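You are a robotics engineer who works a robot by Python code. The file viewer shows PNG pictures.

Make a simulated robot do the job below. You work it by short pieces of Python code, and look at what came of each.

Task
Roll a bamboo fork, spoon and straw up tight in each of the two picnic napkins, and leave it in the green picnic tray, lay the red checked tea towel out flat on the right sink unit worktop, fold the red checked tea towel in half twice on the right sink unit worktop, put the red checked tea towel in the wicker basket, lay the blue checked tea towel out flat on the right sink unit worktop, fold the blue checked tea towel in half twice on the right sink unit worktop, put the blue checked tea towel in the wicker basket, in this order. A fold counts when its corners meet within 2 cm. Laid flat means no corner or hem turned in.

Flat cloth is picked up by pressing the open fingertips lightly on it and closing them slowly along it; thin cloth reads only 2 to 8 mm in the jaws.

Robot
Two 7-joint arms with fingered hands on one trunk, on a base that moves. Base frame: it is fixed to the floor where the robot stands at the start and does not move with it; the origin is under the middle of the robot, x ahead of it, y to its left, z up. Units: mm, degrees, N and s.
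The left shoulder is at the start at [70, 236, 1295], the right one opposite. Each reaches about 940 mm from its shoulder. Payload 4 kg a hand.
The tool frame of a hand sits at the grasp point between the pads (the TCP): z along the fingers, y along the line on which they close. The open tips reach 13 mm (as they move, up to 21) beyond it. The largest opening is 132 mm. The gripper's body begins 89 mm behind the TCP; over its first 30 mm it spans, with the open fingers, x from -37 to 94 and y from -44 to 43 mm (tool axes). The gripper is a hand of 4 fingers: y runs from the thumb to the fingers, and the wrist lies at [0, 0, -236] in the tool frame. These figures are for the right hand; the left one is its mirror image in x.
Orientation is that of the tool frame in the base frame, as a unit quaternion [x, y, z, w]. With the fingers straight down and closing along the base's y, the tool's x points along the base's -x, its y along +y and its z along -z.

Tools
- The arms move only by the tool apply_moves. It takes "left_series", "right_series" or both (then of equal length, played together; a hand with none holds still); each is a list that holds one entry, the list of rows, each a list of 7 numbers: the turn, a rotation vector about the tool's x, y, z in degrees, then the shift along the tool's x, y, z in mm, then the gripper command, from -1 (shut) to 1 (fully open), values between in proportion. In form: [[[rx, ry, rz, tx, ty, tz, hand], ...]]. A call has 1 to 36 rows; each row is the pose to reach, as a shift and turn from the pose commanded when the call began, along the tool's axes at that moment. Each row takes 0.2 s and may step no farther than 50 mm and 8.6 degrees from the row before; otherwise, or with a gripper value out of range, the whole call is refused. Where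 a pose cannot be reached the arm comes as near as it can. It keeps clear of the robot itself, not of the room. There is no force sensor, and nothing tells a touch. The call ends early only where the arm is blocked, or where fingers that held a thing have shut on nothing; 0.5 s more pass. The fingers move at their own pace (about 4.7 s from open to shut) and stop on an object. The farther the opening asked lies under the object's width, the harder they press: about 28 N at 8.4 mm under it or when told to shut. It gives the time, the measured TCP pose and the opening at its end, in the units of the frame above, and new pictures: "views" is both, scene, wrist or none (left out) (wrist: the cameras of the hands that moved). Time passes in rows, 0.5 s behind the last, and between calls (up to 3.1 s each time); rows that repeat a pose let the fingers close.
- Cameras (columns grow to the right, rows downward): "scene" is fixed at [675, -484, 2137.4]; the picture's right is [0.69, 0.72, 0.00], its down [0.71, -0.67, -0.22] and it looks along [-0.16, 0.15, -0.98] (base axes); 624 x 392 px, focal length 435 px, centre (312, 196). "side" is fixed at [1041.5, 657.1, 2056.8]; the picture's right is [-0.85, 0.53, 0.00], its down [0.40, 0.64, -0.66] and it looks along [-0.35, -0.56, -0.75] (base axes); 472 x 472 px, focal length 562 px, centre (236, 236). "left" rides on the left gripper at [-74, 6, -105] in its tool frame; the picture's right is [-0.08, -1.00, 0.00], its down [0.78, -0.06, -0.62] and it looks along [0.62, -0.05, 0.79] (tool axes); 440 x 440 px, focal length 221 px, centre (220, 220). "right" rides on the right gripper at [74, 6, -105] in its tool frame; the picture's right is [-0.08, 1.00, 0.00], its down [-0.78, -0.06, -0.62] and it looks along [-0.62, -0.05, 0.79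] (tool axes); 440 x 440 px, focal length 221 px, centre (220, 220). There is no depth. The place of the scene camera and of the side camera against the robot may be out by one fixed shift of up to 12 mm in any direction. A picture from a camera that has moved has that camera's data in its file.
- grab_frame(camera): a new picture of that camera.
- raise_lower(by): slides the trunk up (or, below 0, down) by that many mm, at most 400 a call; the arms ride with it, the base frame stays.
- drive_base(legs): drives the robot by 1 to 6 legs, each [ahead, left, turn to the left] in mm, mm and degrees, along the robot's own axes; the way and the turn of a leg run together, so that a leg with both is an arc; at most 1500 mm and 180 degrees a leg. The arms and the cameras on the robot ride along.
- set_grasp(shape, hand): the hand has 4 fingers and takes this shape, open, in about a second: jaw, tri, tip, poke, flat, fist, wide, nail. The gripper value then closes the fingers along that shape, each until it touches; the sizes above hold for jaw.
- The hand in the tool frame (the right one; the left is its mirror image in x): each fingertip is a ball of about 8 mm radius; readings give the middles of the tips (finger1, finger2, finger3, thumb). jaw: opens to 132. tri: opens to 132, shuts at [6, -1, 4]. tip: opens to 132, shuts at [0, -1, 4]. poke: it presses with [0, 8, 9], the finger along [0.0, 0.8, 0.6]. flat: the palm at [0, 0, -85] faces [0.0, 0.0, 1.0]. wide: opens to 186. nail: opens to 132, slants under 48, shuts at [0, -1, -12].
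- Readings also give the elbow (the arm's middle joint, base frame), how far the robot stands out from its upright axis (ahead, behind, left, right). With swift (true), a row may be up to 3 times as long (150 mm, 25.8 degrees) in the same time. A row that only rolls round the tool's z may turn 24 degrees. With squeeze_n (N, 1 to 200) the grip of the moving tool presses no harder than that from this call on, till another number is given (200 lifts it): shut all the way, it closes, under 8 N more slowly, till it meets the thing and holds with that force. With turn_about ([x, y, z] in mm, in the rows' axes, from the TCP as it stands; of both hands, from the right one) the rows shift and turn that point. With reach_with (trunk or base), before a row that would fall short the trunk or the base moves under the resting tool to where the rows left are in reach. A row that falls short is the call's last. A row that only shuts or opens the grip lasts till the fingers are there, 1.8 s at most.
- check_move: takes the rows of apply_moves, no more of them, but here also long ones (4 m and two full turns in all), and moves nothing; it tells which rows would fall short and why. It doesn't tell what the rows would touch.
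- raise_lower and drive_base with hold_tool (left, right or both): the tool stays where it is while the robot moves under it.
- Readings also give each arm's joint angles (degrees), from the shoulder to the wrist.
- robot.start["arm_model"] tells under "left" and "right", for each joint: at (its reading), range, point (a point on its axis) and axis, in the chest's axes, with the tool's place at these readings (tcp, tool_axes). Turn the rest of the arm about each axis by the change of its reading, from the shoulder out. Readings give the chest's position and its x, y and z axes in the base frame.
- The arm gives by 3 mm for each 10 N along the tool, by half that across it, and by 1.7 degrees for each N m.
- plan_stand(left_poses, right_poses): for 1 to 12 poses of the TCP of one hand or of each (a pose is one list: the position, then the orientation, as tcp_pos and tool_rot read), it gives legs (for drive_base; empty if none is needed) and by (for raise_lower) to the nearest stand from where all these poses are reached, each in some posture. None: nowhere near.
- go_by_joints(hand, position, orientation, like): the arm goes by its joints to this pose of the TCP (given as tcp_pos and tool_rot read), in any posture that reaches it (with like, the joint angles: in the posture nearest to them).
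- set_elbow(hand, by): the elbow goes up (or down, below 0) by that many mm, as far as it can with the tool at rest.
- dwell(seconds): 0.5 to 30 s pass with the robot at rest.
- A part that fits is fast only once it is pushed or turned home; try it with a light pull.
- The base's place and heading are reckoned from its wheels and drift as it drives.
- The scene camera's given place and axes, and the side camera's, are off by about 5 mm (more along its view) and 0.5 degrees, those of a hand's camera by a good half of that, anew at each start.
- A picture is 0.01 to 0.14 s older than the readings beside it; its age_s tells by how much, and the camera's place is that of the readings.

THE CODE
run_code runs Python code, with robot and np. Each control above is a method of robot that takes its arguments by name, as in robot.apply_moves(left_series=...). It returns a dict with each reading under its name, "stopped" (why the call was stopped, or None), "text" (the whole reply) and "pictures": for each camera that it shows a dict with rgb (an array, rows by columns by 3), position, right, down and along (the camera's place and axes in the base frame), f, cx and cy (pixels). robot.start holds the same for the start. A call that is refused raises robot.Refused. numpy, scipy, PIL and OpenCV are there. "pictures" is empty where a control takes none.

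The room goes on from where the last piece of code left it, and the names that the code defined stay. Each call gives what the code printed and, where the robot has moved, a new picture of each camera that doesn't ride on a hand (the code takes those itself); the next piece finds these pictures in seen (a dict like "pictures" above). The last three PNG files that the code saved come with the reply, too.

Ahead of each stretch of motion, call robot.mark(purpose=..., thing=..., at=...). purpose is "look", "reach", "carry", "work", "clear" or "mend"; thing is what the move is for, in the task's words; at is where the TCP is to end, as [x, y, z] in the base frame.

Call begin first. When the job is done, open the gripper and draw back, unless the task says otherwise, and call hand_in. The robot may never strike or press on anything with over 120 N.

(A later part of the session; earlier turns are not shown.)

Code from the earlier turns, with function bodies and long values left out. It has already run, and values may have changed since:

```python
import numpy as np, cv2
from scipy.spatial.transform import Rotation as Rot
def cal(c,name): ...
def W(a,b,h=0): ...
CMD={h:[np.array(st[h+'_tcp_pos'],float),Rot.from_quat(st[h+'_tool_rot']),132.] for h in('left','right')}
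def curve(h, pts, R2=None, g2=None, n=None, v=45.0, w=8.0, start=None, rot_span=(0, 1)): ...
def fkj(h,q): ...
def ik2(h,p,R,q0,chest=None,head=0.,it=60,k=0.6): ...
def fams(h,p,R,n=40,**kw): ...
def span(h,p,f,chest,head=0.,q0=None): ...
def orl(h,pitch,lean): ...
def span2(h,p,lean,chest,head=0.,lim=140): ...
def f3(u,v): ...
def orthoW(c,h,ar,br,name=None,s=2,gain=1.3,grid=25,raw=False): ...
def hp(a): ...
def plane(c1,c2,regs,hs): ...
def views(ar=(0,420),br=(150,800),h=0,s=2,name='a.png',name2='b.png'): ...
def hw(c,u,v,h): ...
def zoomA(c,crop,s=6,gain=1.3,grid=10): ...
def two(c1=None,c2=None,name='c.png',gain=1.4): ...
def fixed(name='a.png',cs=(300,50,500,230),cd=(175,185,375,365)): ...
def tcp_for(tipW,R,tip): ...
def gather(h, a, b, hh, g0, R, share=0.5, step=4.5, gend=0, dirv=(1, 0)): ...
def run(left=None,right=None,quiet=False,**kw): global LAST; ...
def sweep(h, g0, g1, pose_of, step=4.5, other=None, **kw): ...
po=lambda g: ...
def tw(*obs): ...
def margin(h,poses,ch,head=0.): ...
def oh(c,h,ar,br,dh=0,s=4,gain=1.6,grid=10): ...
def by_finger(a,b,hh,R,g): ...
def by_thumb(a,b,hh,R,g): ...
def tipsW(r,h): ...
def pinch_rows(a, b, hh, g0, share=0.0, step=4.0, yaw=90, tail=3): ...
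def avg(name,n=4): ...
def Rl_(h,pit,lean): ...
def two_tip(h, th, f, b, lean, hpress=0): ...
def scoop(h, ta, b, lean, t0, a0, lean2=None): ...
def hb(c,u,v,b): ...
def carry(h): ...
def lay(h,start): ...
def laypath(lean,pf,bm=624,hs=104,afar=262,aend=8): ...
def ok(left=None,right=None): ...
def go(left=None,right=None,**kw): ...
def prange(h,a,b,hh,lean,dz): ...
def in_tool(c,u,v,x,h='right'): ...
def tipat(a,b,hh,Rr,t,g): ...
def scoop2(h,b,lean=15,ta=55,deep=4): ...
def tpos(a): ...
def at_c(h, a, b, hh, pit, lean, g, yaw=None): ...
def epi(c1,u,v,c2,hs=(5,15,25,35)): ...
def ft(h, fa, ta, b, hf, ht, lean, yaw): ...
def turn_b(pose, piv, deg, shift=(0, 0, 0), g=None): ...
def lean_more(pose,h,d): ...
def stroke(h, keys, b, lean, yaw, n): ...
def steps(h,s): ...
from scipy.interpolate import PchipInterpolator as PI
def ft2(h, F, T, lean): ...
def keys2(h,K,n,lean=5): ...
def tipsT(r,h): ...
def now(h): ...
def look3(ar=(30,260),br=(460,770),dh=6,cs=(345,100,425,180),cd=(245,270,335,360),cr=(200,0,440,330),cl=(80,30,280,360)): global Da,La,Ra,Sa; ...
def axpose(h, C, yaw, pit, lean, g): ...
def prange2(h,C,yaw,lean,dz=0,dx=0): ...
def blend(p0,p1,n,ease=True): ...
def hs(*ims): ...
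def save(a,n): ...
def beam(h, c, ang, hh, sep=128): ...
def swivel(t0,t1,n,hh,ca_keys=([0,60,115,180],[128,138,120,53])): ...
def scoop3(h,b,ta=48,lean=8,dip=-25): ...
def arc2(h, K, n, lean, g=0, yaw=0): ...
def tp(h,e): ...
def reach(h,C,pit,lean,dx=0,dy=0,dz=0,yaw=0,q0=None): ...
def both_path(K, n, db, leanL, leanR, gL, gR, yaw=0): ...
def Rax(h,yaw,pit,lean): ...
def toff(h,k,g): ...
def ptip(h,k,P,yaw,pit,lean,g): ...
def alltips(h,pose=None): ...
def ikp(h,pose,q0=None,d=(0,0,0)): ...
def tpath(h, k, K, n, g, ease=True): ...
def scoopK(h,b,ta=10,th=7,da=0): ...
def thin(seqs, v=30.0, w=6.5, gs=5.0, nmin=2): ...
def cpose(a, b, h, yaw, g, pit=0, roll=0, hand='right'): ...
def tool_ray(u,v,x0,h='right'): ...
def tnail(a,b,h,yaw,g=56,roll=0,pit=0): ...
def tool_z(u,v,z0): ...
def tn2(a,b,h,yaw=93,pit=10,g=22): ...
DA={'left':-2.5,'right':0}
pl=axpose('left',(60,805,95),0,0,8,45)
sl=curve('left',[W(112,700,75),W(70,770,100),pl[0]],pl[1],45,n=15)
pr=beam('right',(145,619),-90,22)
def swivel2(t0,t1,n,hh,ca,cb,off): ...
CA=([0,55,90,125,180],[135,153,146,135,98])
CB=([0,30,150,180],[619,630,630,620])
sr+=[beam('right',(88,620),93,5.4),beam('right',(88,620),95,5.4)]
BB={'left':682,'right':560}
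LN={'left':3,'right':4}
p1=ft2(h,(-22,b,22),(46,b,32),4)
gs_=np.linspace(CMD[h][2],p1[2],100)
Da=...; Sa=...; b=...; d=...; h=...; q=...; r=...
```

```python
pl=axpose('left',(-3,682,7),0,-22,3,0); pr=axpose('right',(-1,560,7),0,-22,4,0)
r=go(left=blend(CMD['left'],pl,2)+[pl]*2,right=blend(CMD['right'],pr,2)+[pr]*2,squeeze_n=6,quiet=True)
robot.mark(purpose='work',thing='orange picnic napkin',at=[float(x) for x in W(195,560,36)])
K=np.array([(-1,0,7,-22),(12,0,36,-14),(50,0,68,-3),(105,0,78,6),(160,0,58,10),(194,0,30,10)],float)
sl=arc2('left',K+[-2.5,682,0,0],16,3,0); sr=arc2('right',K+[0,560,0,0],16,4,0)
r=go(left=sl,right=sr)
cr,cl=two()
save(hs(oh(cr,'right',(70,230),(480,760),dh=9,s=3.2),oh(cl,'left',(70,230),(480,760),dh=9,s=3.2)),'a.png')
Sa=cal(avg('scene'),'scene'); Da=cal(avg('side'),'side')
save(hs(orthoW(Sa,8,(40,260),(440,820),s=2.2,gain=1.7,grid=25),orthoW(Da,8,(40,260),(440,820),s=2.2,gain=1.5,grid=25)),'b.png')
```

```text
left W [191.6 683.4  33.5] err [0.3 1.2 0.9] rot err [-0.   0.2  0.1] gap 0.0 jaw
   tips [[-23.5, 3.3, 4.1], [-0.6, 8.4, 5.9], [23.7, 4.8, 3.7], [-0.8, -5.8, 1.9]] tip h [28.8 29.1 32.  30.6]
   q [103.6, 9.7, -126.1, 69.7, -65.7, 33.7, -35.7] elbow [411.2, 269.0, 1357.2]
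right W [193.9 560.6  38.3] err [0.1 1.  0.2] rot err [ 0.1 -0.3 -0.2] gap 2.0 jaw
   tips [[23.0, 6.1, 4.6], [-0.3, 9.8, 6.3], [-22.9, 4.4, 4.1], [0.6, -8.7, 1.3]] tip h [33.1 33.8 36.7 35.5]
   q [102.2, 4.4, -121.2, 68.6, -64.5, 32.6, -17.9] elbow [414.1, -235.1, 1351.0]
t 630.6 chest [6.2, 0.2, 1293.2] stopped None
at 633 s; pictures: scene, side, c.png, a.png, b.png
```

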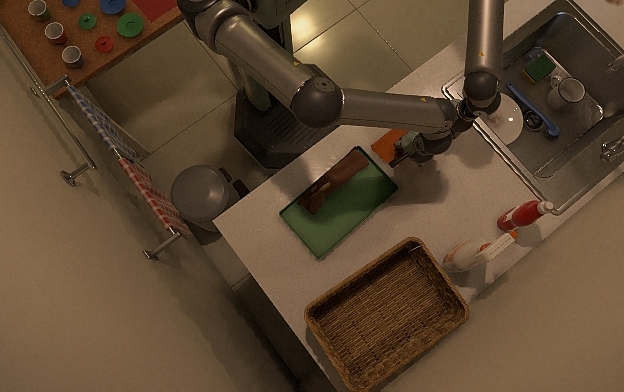

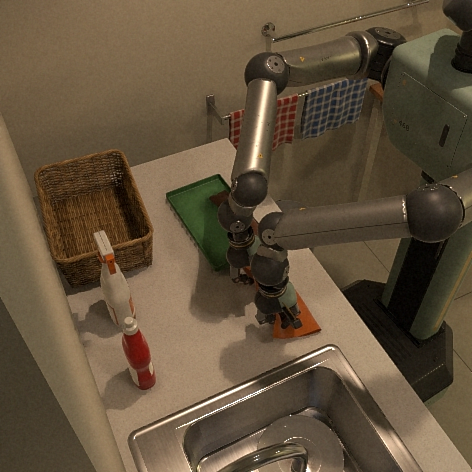

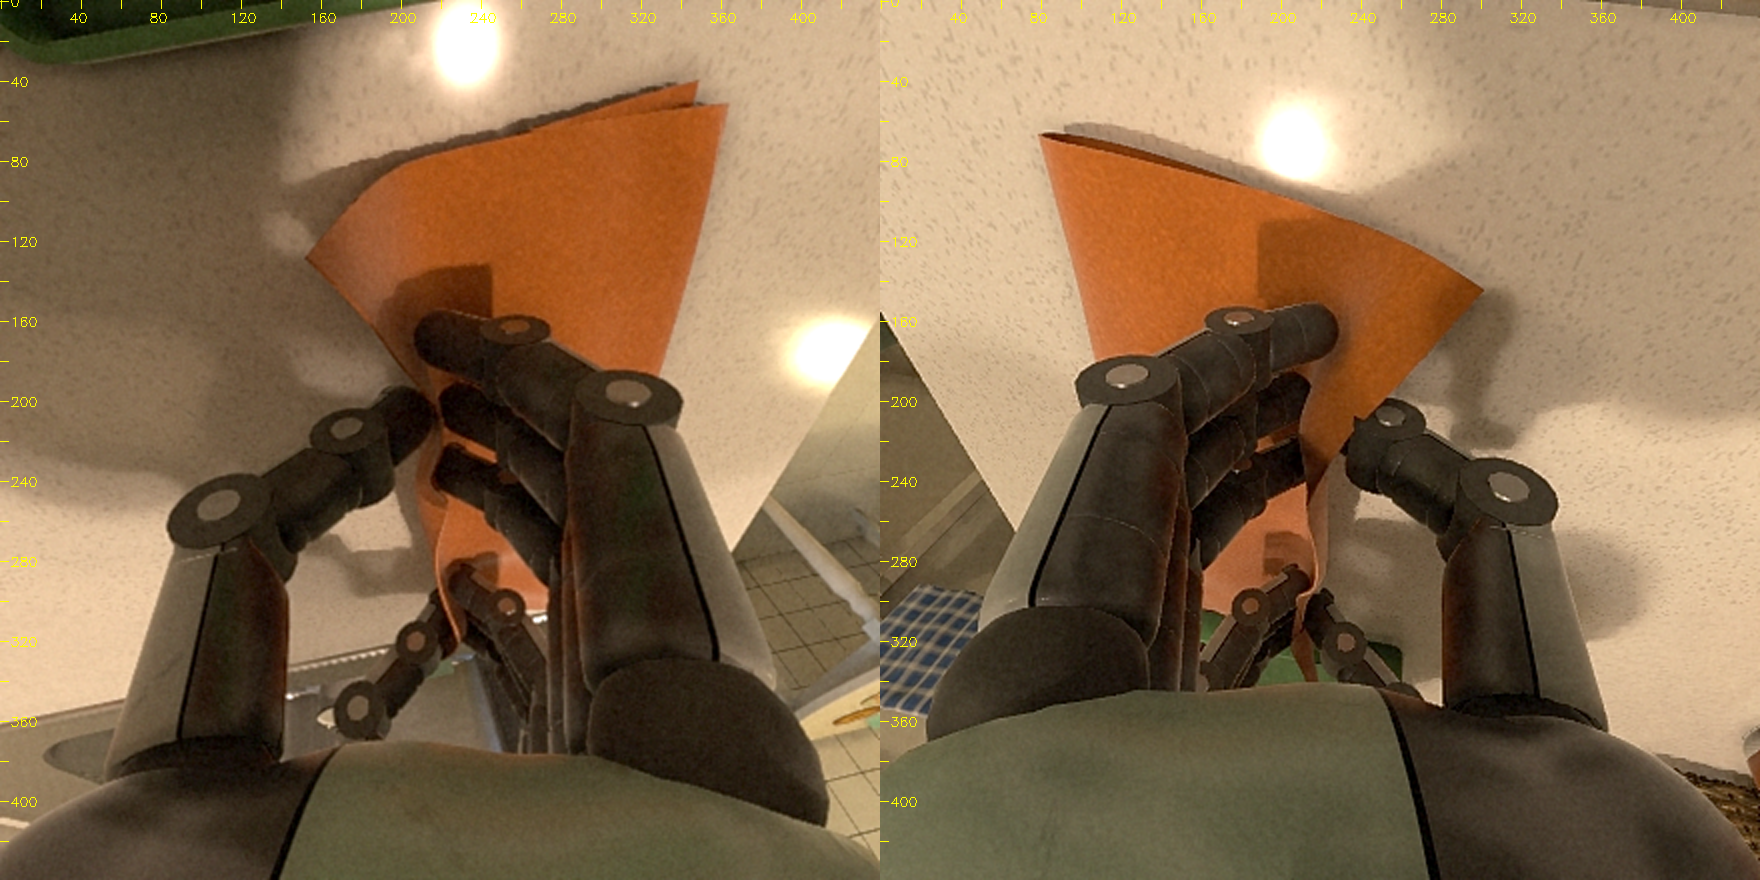

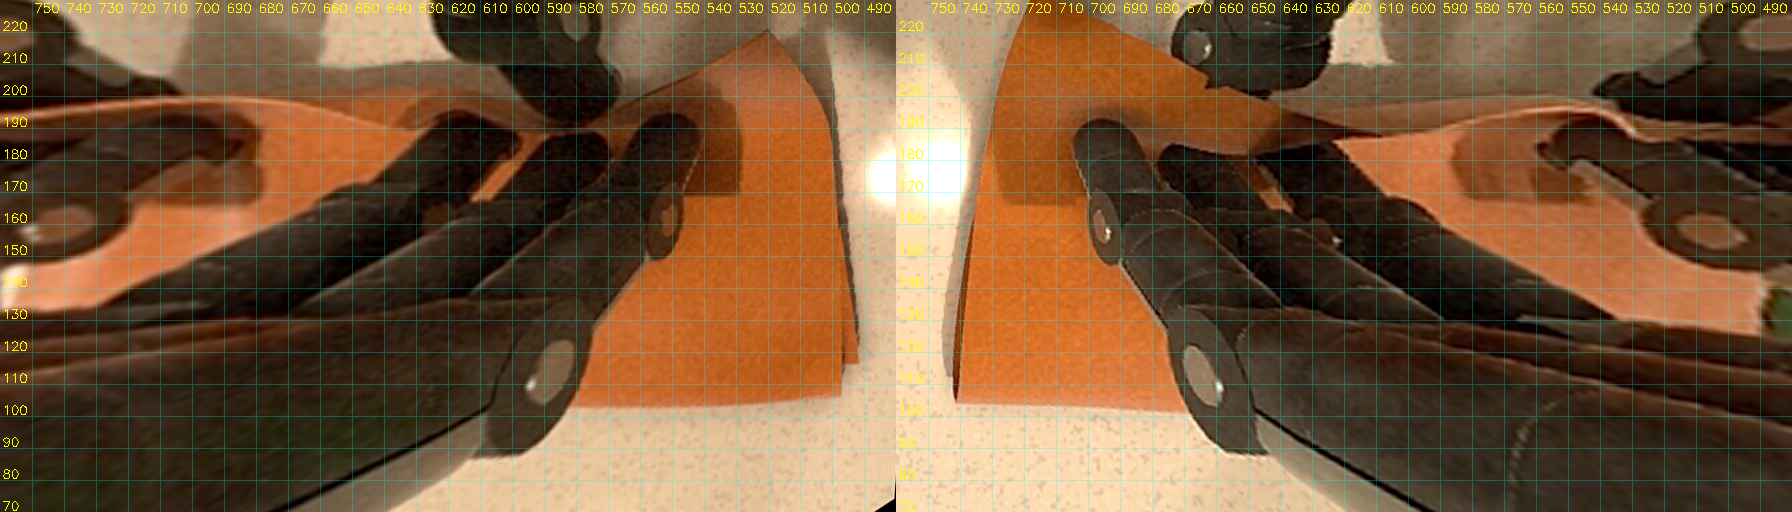

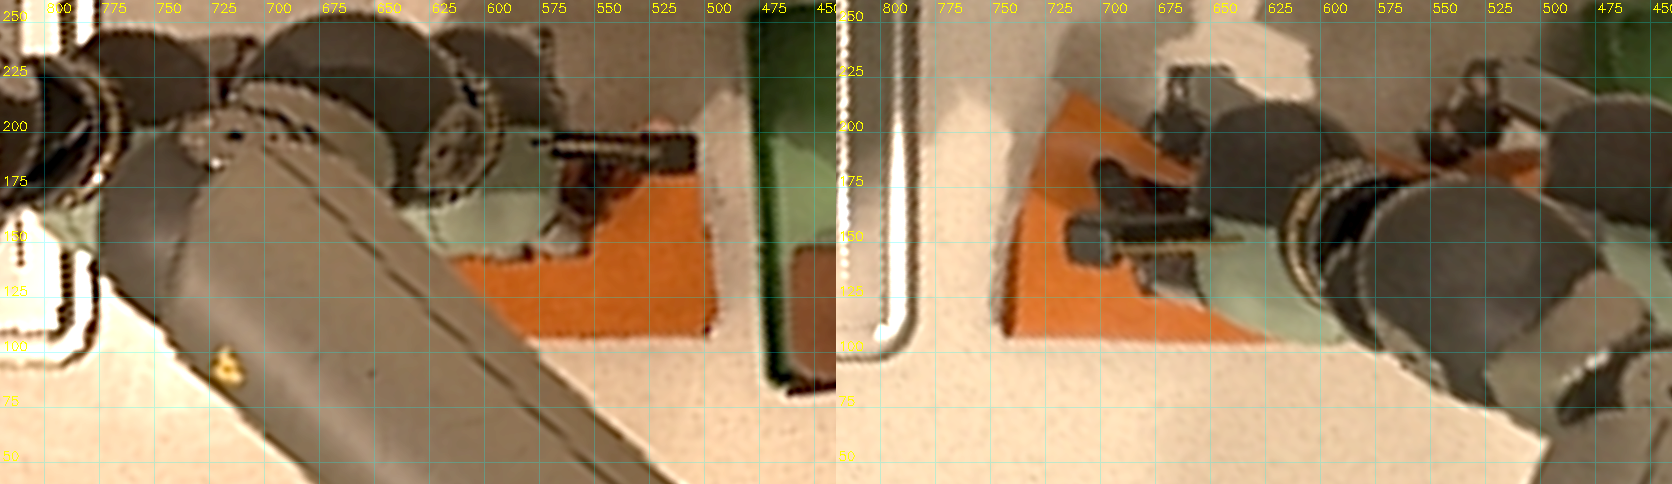

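```python
print(np.round(now('left'),1),np.round(now('right'),1))
K=np.array([(194,0,30,10),(200,0,24,9),(203,0,17,8)],float)
sl=arc2('left',K+[-2.5,682,0,0],4,3,0); sr=arc2('right',K+[0,560,0,0],4,4,0)
r=go(left=sl,right=sr)
cr,cl=two()
save(hs(oh(cr,'right',(70,230),(480,760),dh=9,s=3.2),oh(cl,'left',(70,230),(480,760),dh=9,s=3.2)),'a.png')
```

```text
[182.6 682.   31.1 200.4 682.   28.9] [185.1 560.   31.1 202.9 560.   28.9]
left W [200.6 683.2  20. ] err [0.4 1.  0.4] rot err [-0.2 -0.1  0.1] gap 0.0 jaw
   tips [[-22.8, 2.7, 4.5], [-0.6, 8.4, 5.9], [22.7, 4.3, 3.8], [-0.8, -5.8, 1.9]] tip h [14.8 15.3 18.  17.3]
   q [102.2, 9.4, -126.3, 68.7, -64.0, 31.4, -35.4] elbow [412.8, 268.2, 1349.1]
right W [202.5 560.7  25.7] err [-0.1  1.   0.6] rot err [-0.1 -0.1 -0.2] gap 2.0 jaw
   tips [[23.0, 6.1, 4.6], [-0.3, 9.8, 6.3], [-22.9, 4.4, 4.1], [0.6, -8.7, 1.3]] tip h [20.4 20.9 23.9 23.2]
   q [101.1, 4.0, -121.8, 67.7, -63.2, 30.4, -18.0] elbow [414.9, -233.1, 1343.9]
t 638.0 chest [6.1, 0.3, 1293.2] stopped None
at 638 s; pictures: scene, side, c.png, a.png
```

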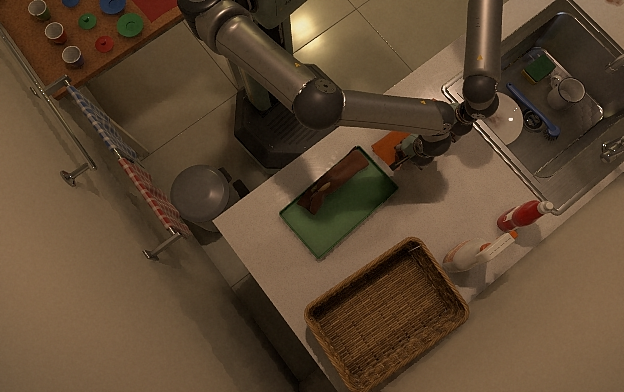

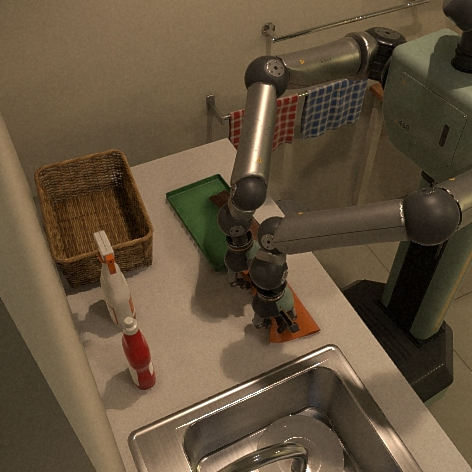

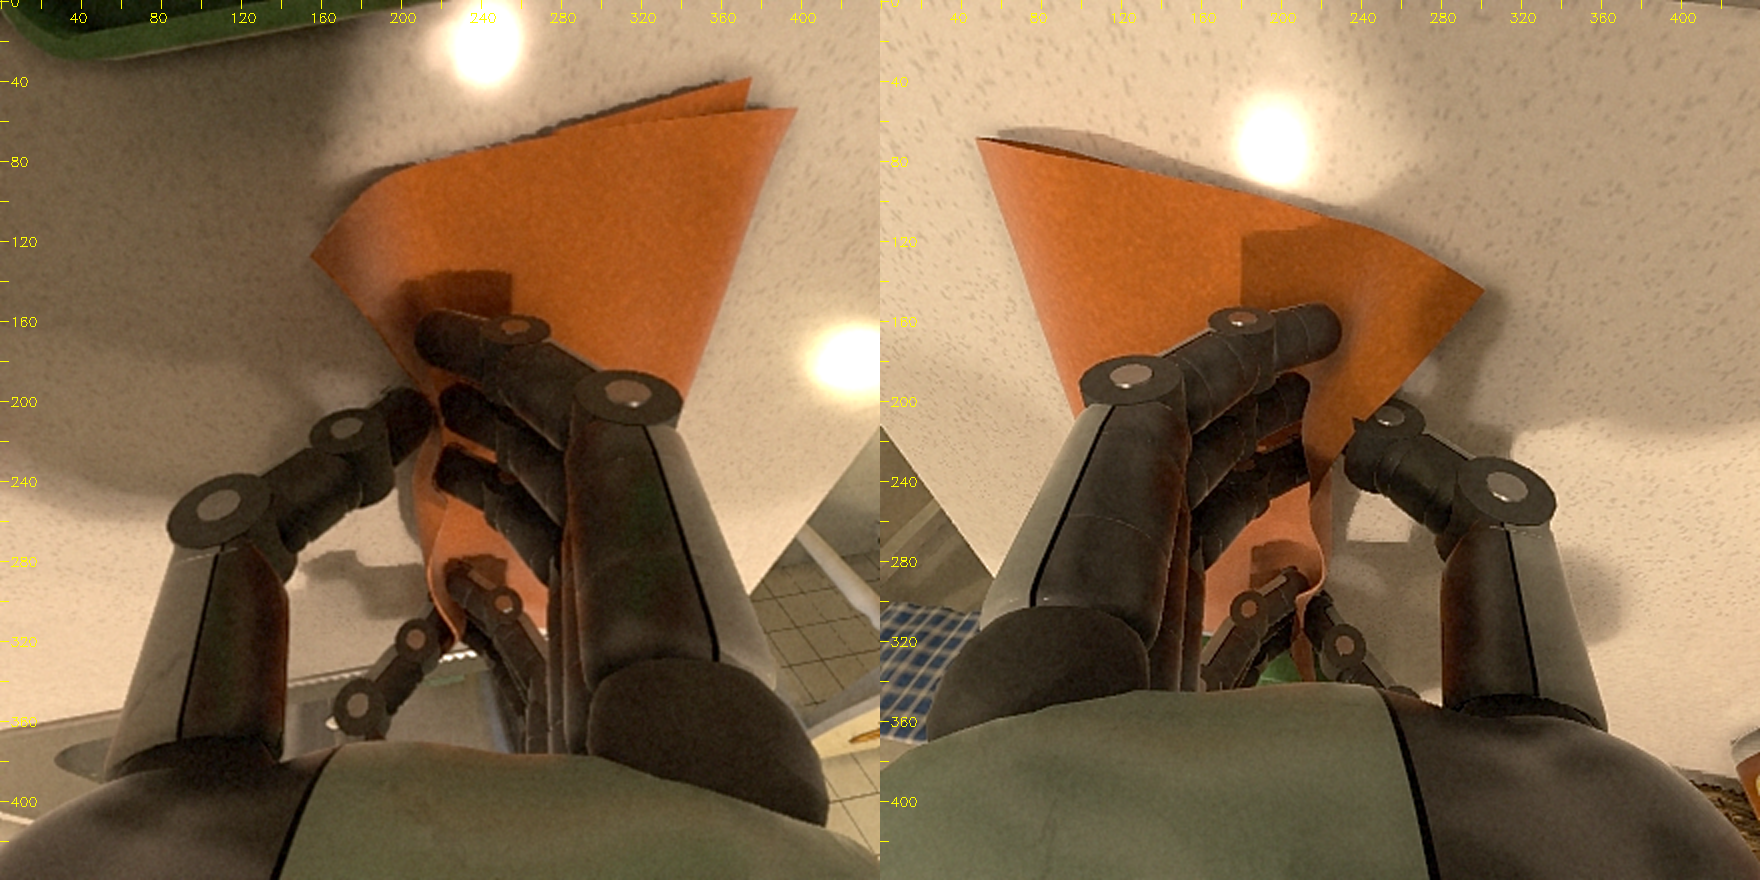

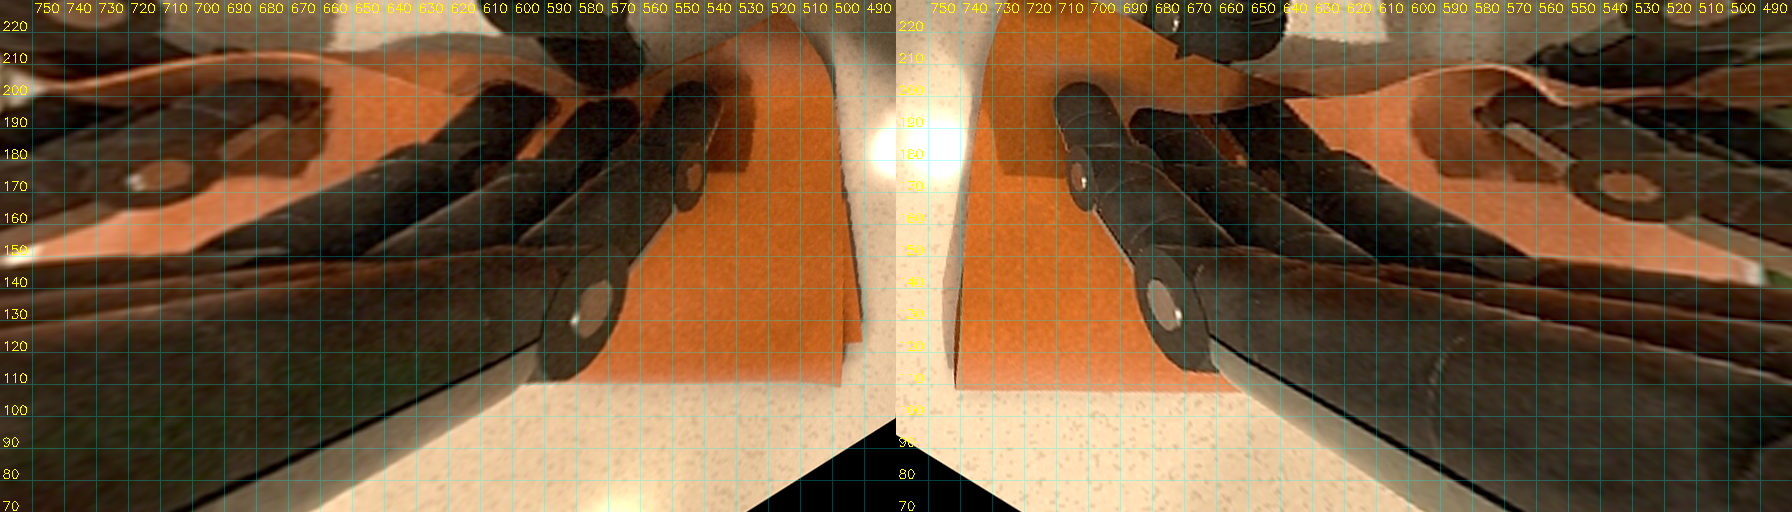

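```python
robot.mark(purpose='clear',thing='orange picnic napkin',at=[float(x) for x in W(140,620,70)])
q={}
for h in('left','right'):
    b=BB[h]; d=DA[h]; 
    K=[now(h),(195+d,b,18,228+d,b,16),(199+d,b,18,250+d,b,17),(198+d,b,26,262+d,b,27)]
    if h=='right': K+=[(165,580,58,235,580,62),(100,615,66,176,615,66)]
    else: K+=[(165,725,66,229,725,70),(110,790,90,174,790,90)]
    q[h]=keys2(h,K,150,(LN[h],8 if h=='left' else 0))
r=go(**thin(q,v=22,gs=5),squeeze_n=8)
cr,cl=two()
save(hs(oh(cr,'right',(70,250),(480,760),dh=9,s=3.2),oh(cl,'left',(70,250),(480,760),dh=9,s=3.2)),'a.png')
Sa=cal(avg('scene'),'scene'); Da=cal(avg('side'),'side')
save(hs(orthoW(Sa,8,(40,260),(440,820),s=2.2,gain=1.7,grid=25),orthoW(Da,8,(40,260),(440,820),s=2.2,gain=1.5,grid=25)),'b.png')
```

```text
left W [140.8 793.   92.6] err [-0.3  2.4  0.1] rot err [ 0.2  0.3 -0.2] gap 46.4 jaw
   tips [[-23.1, 30.6, 4.9], [0.4, 30.7, 5.2], [22.8, 30.6, 5.6], [-0.4, -31.9, 2.5]] tip h [84.8 87.9 90.8 89.7]
   q [116.3, 38.0, -126.1, 99.0, -61.4, 22.7, -35.4] elbow [337.9, 429.1, 1405.1]
right W [135.7 616.5  74.8] err [-1.3  1.5  0.8] rot err [ 0.2  0.1 -0.2] gap 56.3 jaw
   tips [[22.7, 36.8, 4.9], [-0.4, 37.3, 5.1], [-22.9, 36.8, 5.2], [0.4, -38.2, 4.6]] tip h [70.3 70.1 69.9 69.8]
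   q [107.9, 0.3, -114.6, 84.0, -67.5, 20.7, -0.6] elbow [405.0, -209.1, 1387.2]
t 642.8 chest [5.1, 1.8, 1292.6] stopped None
at 643 s; pictures: scene, side, c.png, a.png, b.png
```

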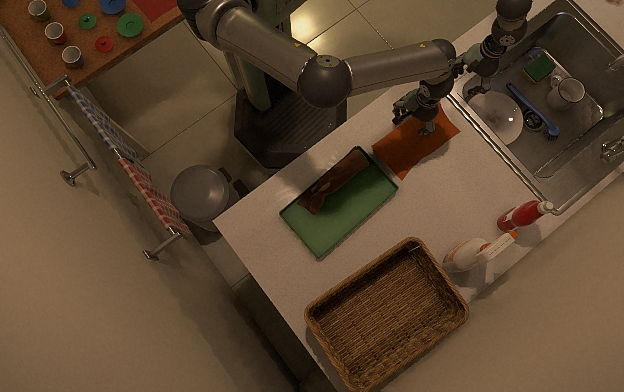

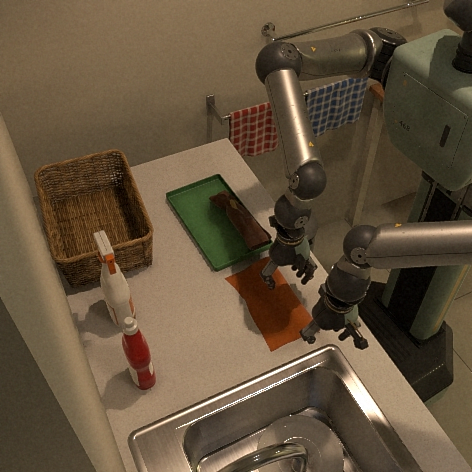

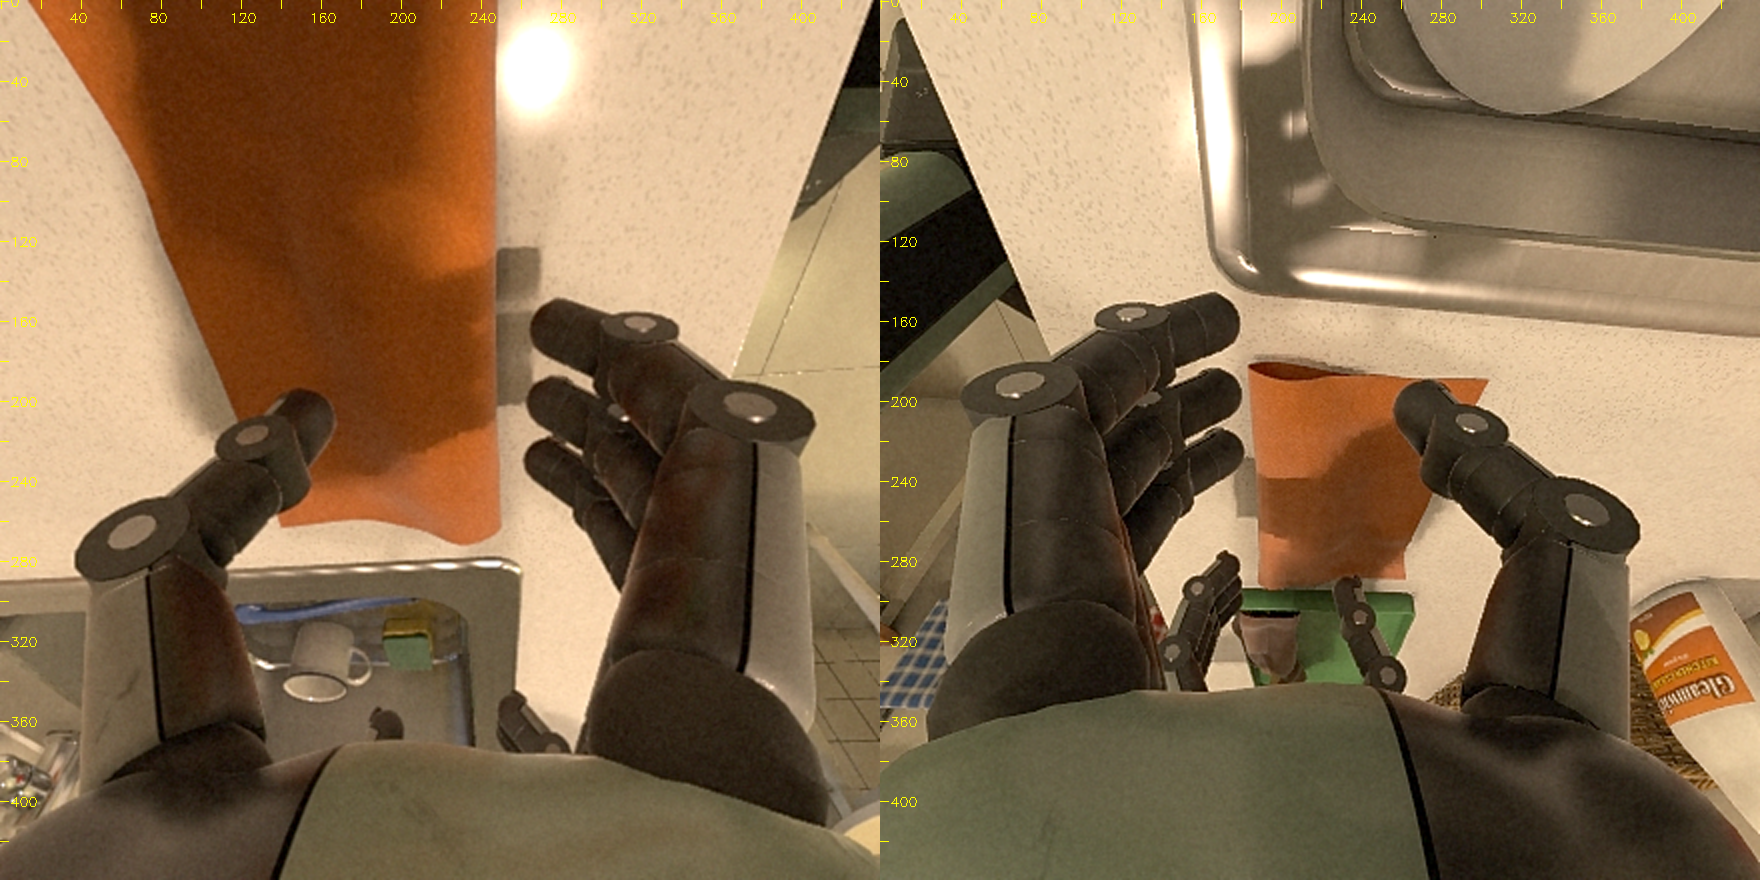

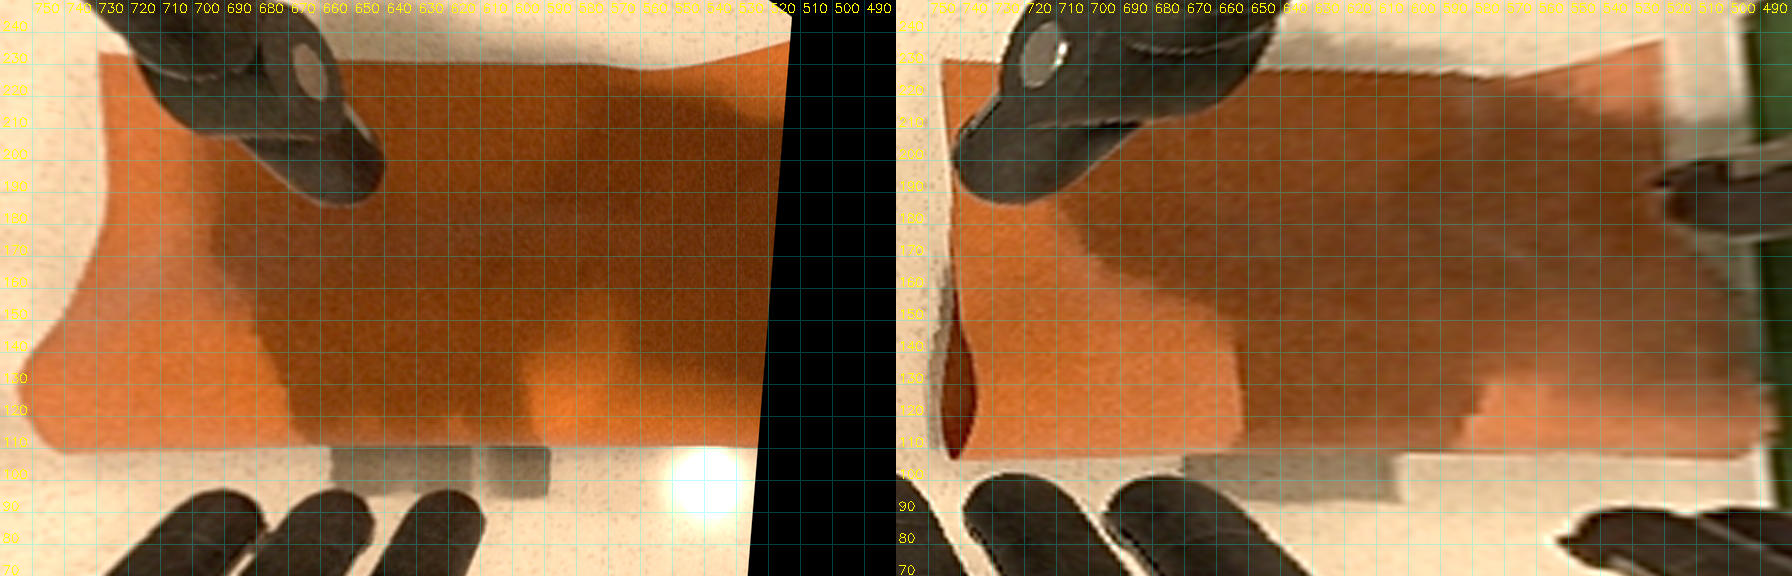

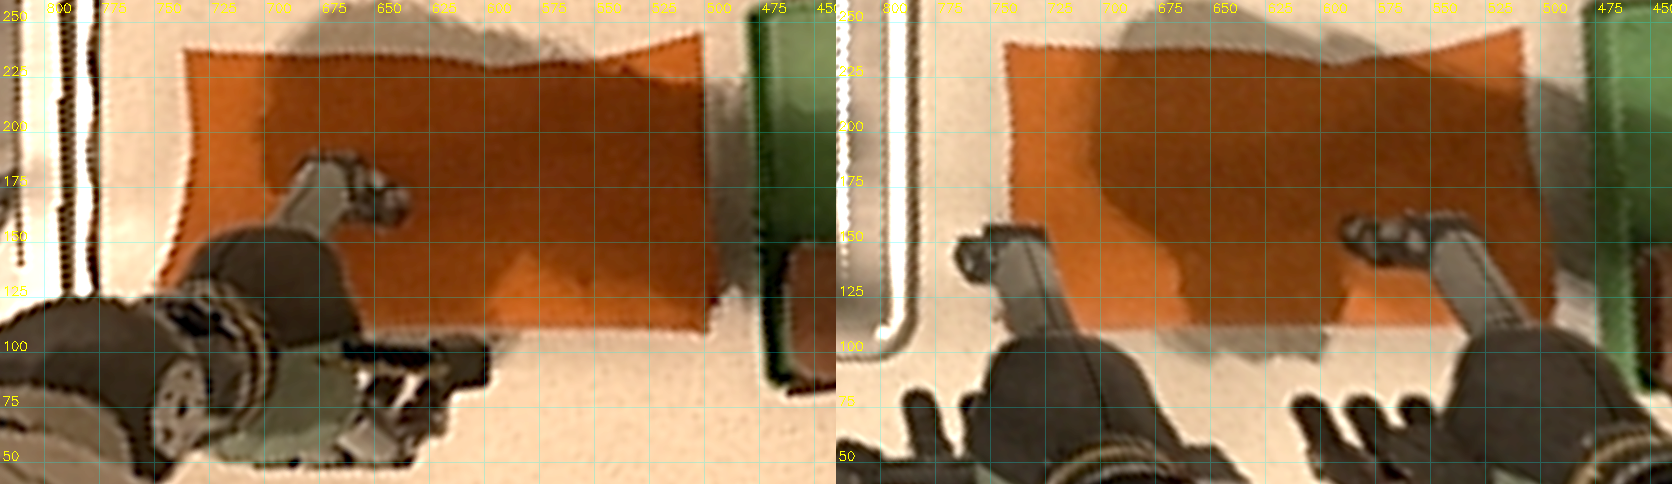

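```python
cb=avg('left'); ca=avg('right'); Dd=avg('side')
save(zoomA(cb,(170,160,320,220),10,1.5,10),'a.png')
save(hs(zoomA(Dd,(250,300,330,360),10,1.6,10),zoomA(ca,(125,230,265,290),10*60/60*0.6,1.6,10)) if 0 else zoomA(Dd,(250,305,330,360),14,1.6,10),'b.png')
save(zoomA(ca,(120,200,270,290),8,1.6,10),'c.png')
```

```text
at 643 s; pictures: a.png, b.png, c.png
```

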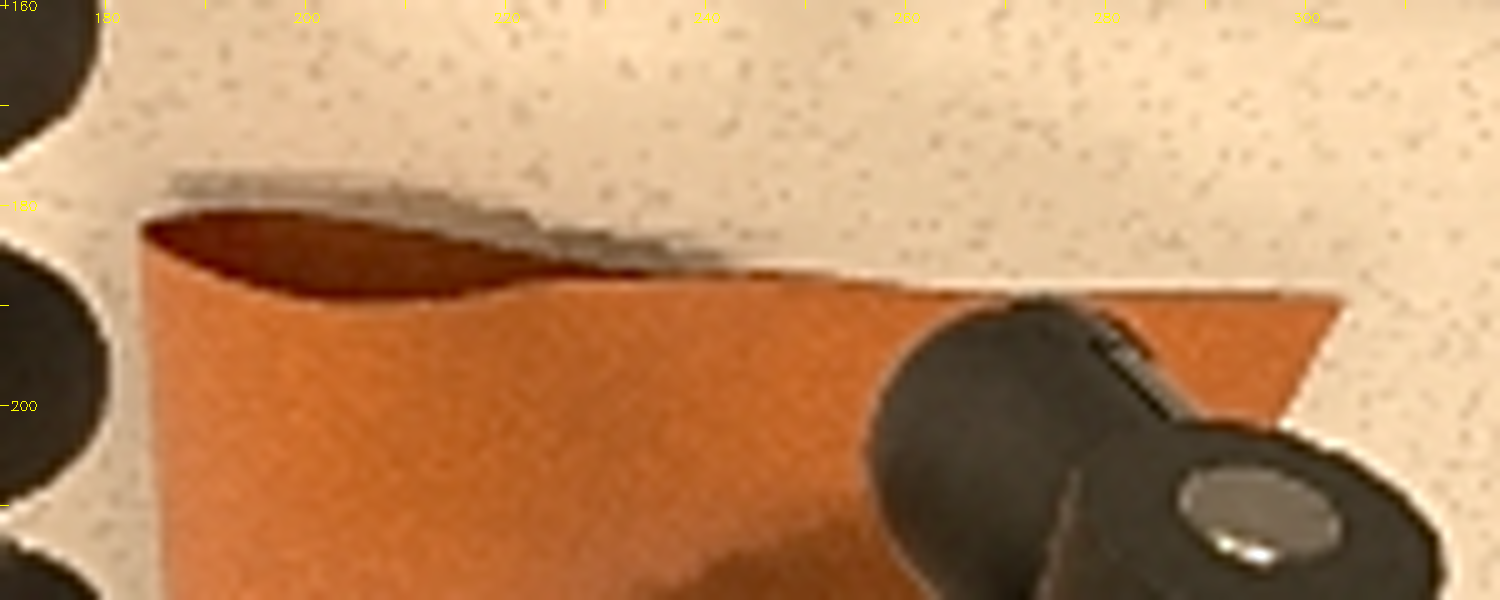

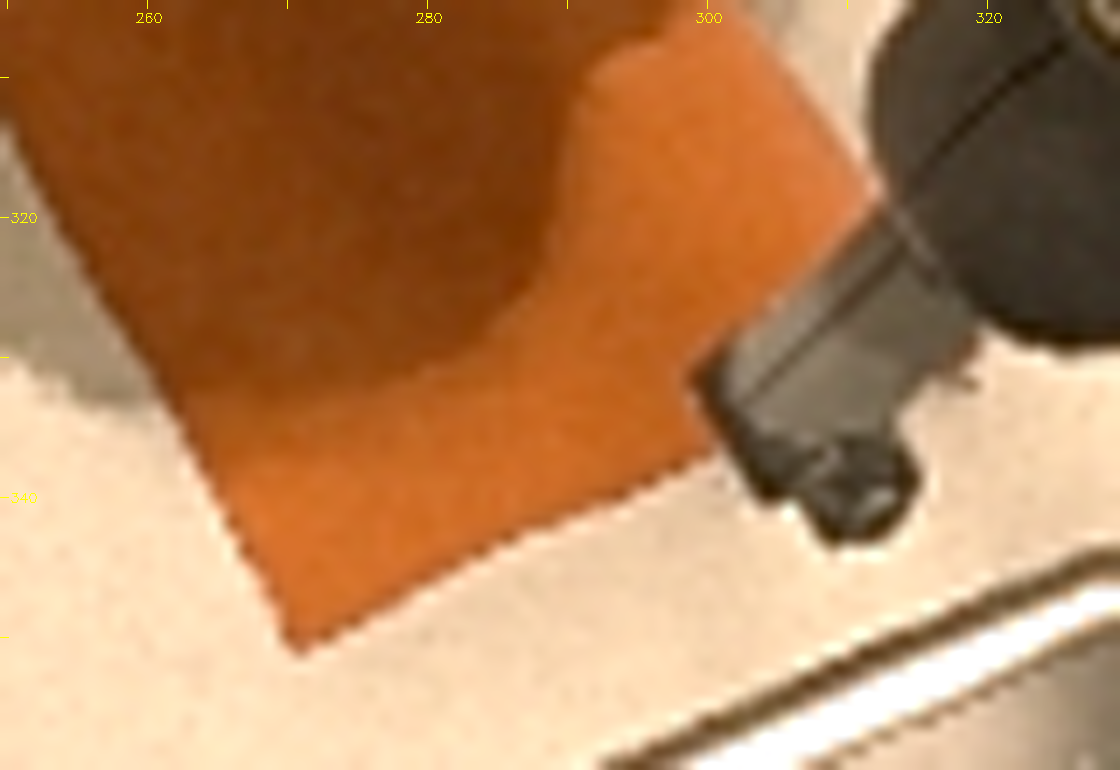

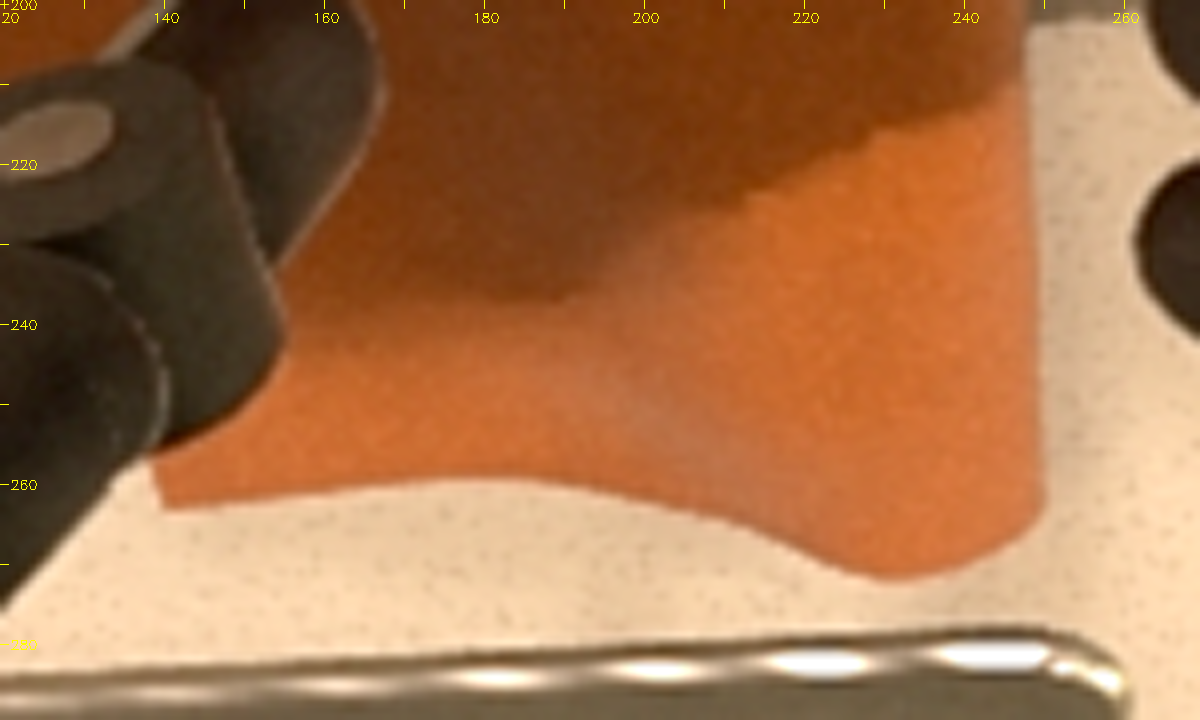

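```python
robot.mark(purpose='mend',thing='orange picnic napkin',at=[float(x) for x in W(200,572,18)])
BB={'left':682,'right':572}; LN={'left':3,'right':3}
q={}
for h in('left','right'):
    b=BB[h]; d=DA[h]; n0=now(h); e=0.6 if h=='left' else 0
    K=[n0,(185+d,b+(n0[1]-b)*0.35,55,235+d,b+(n0[1]-b)*0.35,60),(220+d,b,24,251+d,b,30),(223+d,b,11.8+e,251+d,b,17)]
    q[h]=keys2(h,K,100,(8 if h=='left' else 0,LN[h]))
r=go(**thin(q,v=20,gs=5),squeeze_n=10)
if r:
    q={}
    for h in('left','right'):
        b=BB[h]; d=DA[h]; e=0.6 if h=='left' else 0
        q[h]=blend(CMD[h],ft2(h,(182+d,b,12.2+e),(210+d,b,17),LN[h]),6)
    r=go(**q); print(tipsT(r,'left'),tipsT(r,'right'))
    cr,cl=two()
```

```text
left W [233.3 683.6  17.4] err [0.3 1.4 0.4] rot err [0.1 0.3 0.1] gap 12.5 jaw
   tips [[-23.3, 13.3, 4.8], [-0.2, 13.7, 4.9], [22.8, 14.2, 5.3], [0.4, -14.4, 2.6]] tip h [ 9.6 10.8 11.6 16.7]
   q [103.2, 16.1, -123.7, 80.7, -55.5, 12.2, -29.4] elbow [405.7, 307.0, 1354.1]
right W [234.  572.8  23.2] err [-1.4  1.1  1. ] rot err [ 0.3 -0.   0.2] gap 13.0 jaw
   tips [[22.6, 11.7, 4.7], [-0.3, 12.6, 4.4], [-23.2, 13.2, 3.2], [0.1, -12.6, 1.9]] tip h [15.6 17.  19.3 23.2]
   q [103.4, 4.8, -122.5, 77.7, -57.1, 11.0, -9.1] elbow [412.9, -237.9, 1357.0]
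t 645.4 chest [5.6, 0.6, 1292.8] stopped None
left W [192.6 683.4  17.6] err [0.6 1.2 0.3] rot err [-0.   0.1  0.1] gap 9.9 jaw
   tips [[-23.3, 13.3, 4.8], [-0.5, 13.3, 5.0], [22.7, 14.6, 5.5], [0.8, -14.3, 3.8]] tip h [10.1 11.1 11.7 15.5]
   q [105.0, 19.6, -123.5, 90.6, -55.9, 9.0, -24.7] elbow [398.9, 327.0, 1362.8]
right W [193.4 572.6  24. ] err [-1.   0.8  1.6] rot err [0.3 0.2 0.1] gap 10.1 jaw
   tips [[22.6, 13.3, 5.4], [0.2, 12.9, 4.3], [-22.4, 13.1, 5.5], [-0.4, -15.2, 4.8]] tip h [15.7 17.9 17.8 21.4]
   q [104.2, 7.1, -120.4, 86.7, -58.7, 7.5, -3.8] elbow [411.0, -250.9, 1363.1]
t 647.0 chest [5.5, 0.3, 1293.0] stopped None
[[180.1 706.5  12.1]
 [179.9 683.7  13.1]
 [178.5 660.5  13.7]
 [207.2 682.4  17.5]] [[181.1 550.3  12.2]
 [181.2 572.6  14.4]
 [181.1 595.2  14.3]
 [209.1 573.2  17.9]]
at 647 s; pictures: scene, side, c.png
```

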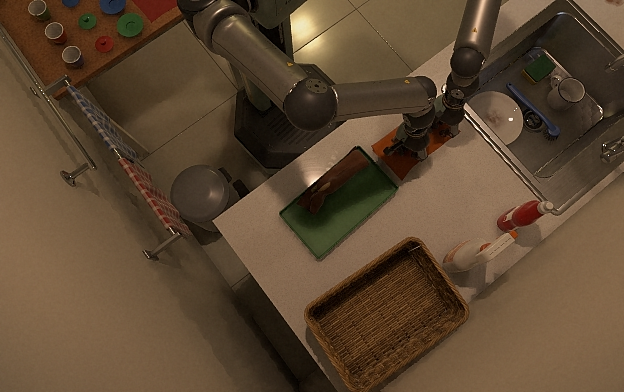

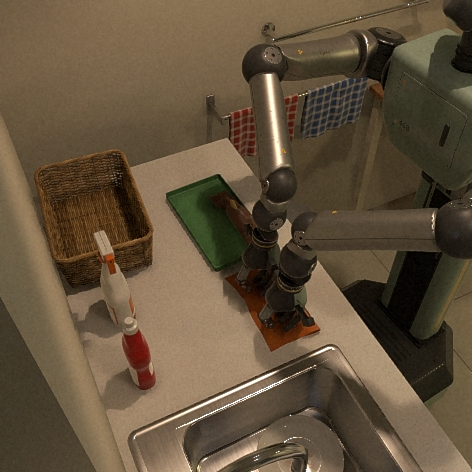

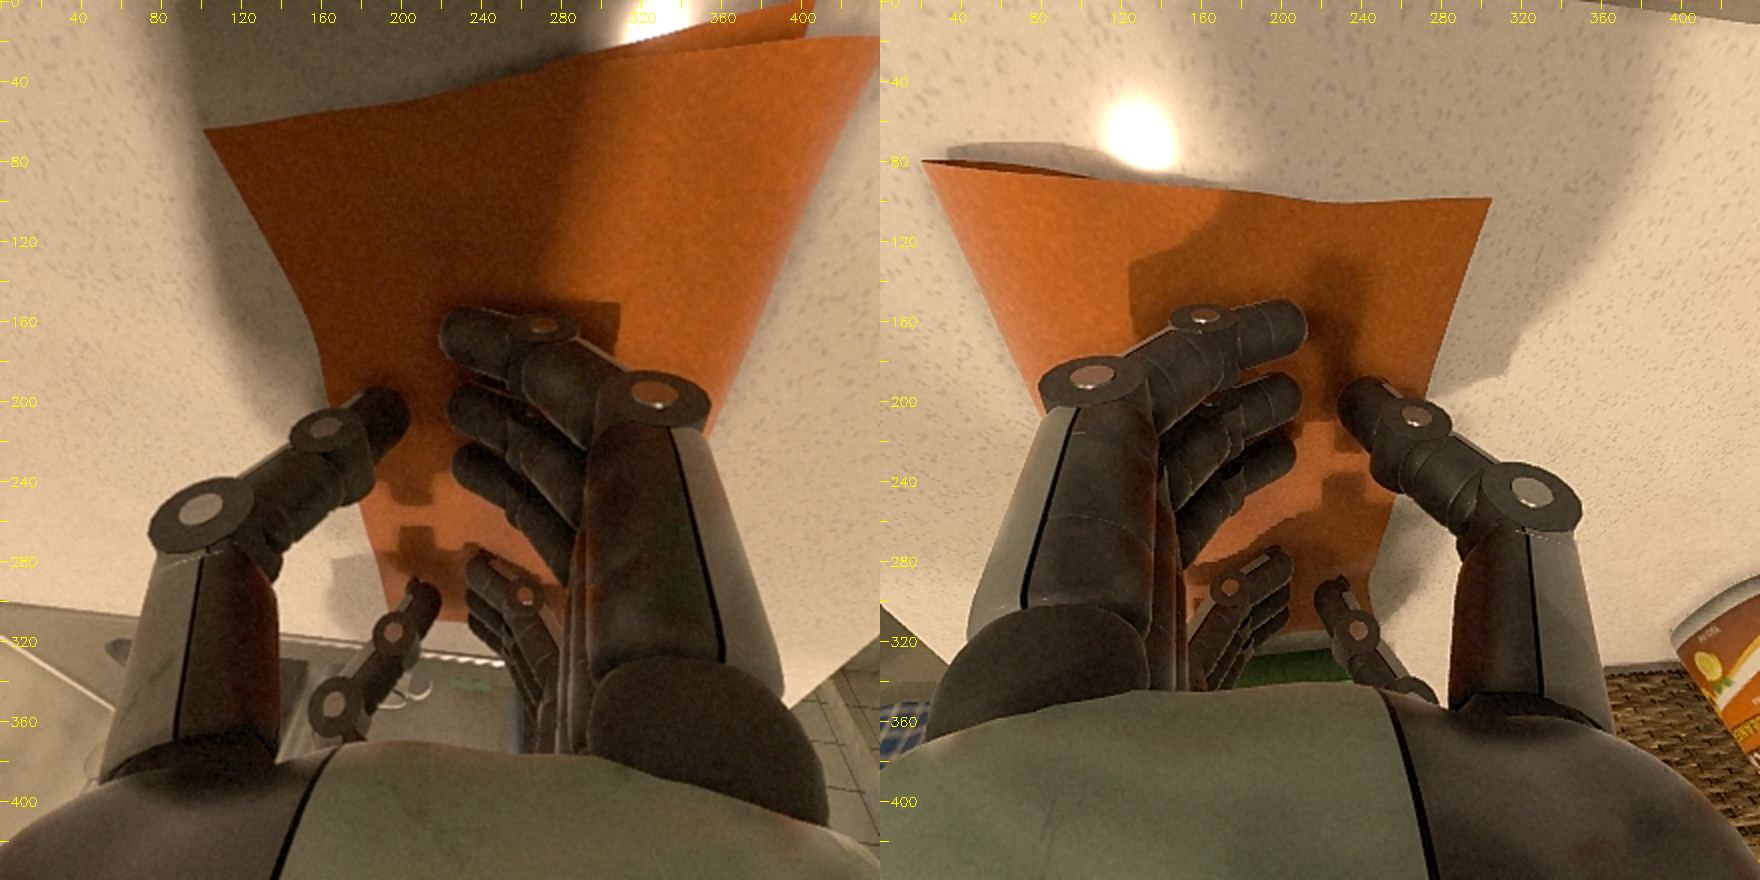

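```python
q={}
for h in('left','right'):
    b=BB[h]; d=DA[h]; e=0.6 if h=='left' else 0
    q[h]=keys2(h,[now(h),(205+d,b,17,233+d,b,22),(223+d,b,15,251+d,b,20)],5,LN[h])+[ft2(h,(224+d,b,10.5+e),(252+d,b,17),2),ft2(h,(224+d,b,8.2+e),(252+d,b,15),2)]
    q[h]+=blend(q[h][-1],ft2(h,(184+d,b,8.2+e),(212+d,b,15),2),6)
r=go(**q); print(tipsT(r,'left'),tipsT(r,'right'))
cr,cl=two()
```

```text
left W [194.1 683.6  14.7] err [0.4 1.4 0.6] rot err [-0.1  0.1 -0.2] gap 9.9 jaw
   tips [[-23.3, 13.3, 4.8], [-0.5, 13.3, 5.0], [22.7, 14.6, 5.5], [0.8, -14.3, 3.8]] tip h [ 6.7  7.4  7.5 13.6]
   q [105.2, 20.2, -124.1, 93.9, -54.3, 3.3, -22.3] elbow [398.1, 330.9, 1364.0]
right W [195.4 572.3  20.6] err [-0.7  0.4  1.3] rot err [ 0.2 -0.2  0. ] gap 10.1 jaw
   tips [[22.6, 13.3, 5.4], [0.2, 12.9, 4.3], [-22.4, 13.1, 5.5], [-0.4, -15.2, 4.8]] tip h [11.7 13.7 13.4 19.1]
   q [104.5, 6.6, -121.3, 89.1, -57.9, 2.8, -1.6] elbow [411.1, -249.2, 1364.9]
t 650.1 chest [5.3, 0.4, 1293.1] stopped None
[[181.9 706.6   8.7]
 [181.9 683.8   9.4]
 [180.7 660.6   9.5]
 [208.8 682.7  15.6]] [[183.7 549.9   8.2]
 [183.7 572.2  10.2]
 [183.6 594.9   9.9]
 [211.3 572.8  15.6]]
at 650 s; pictures: scene, side, c.png
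```

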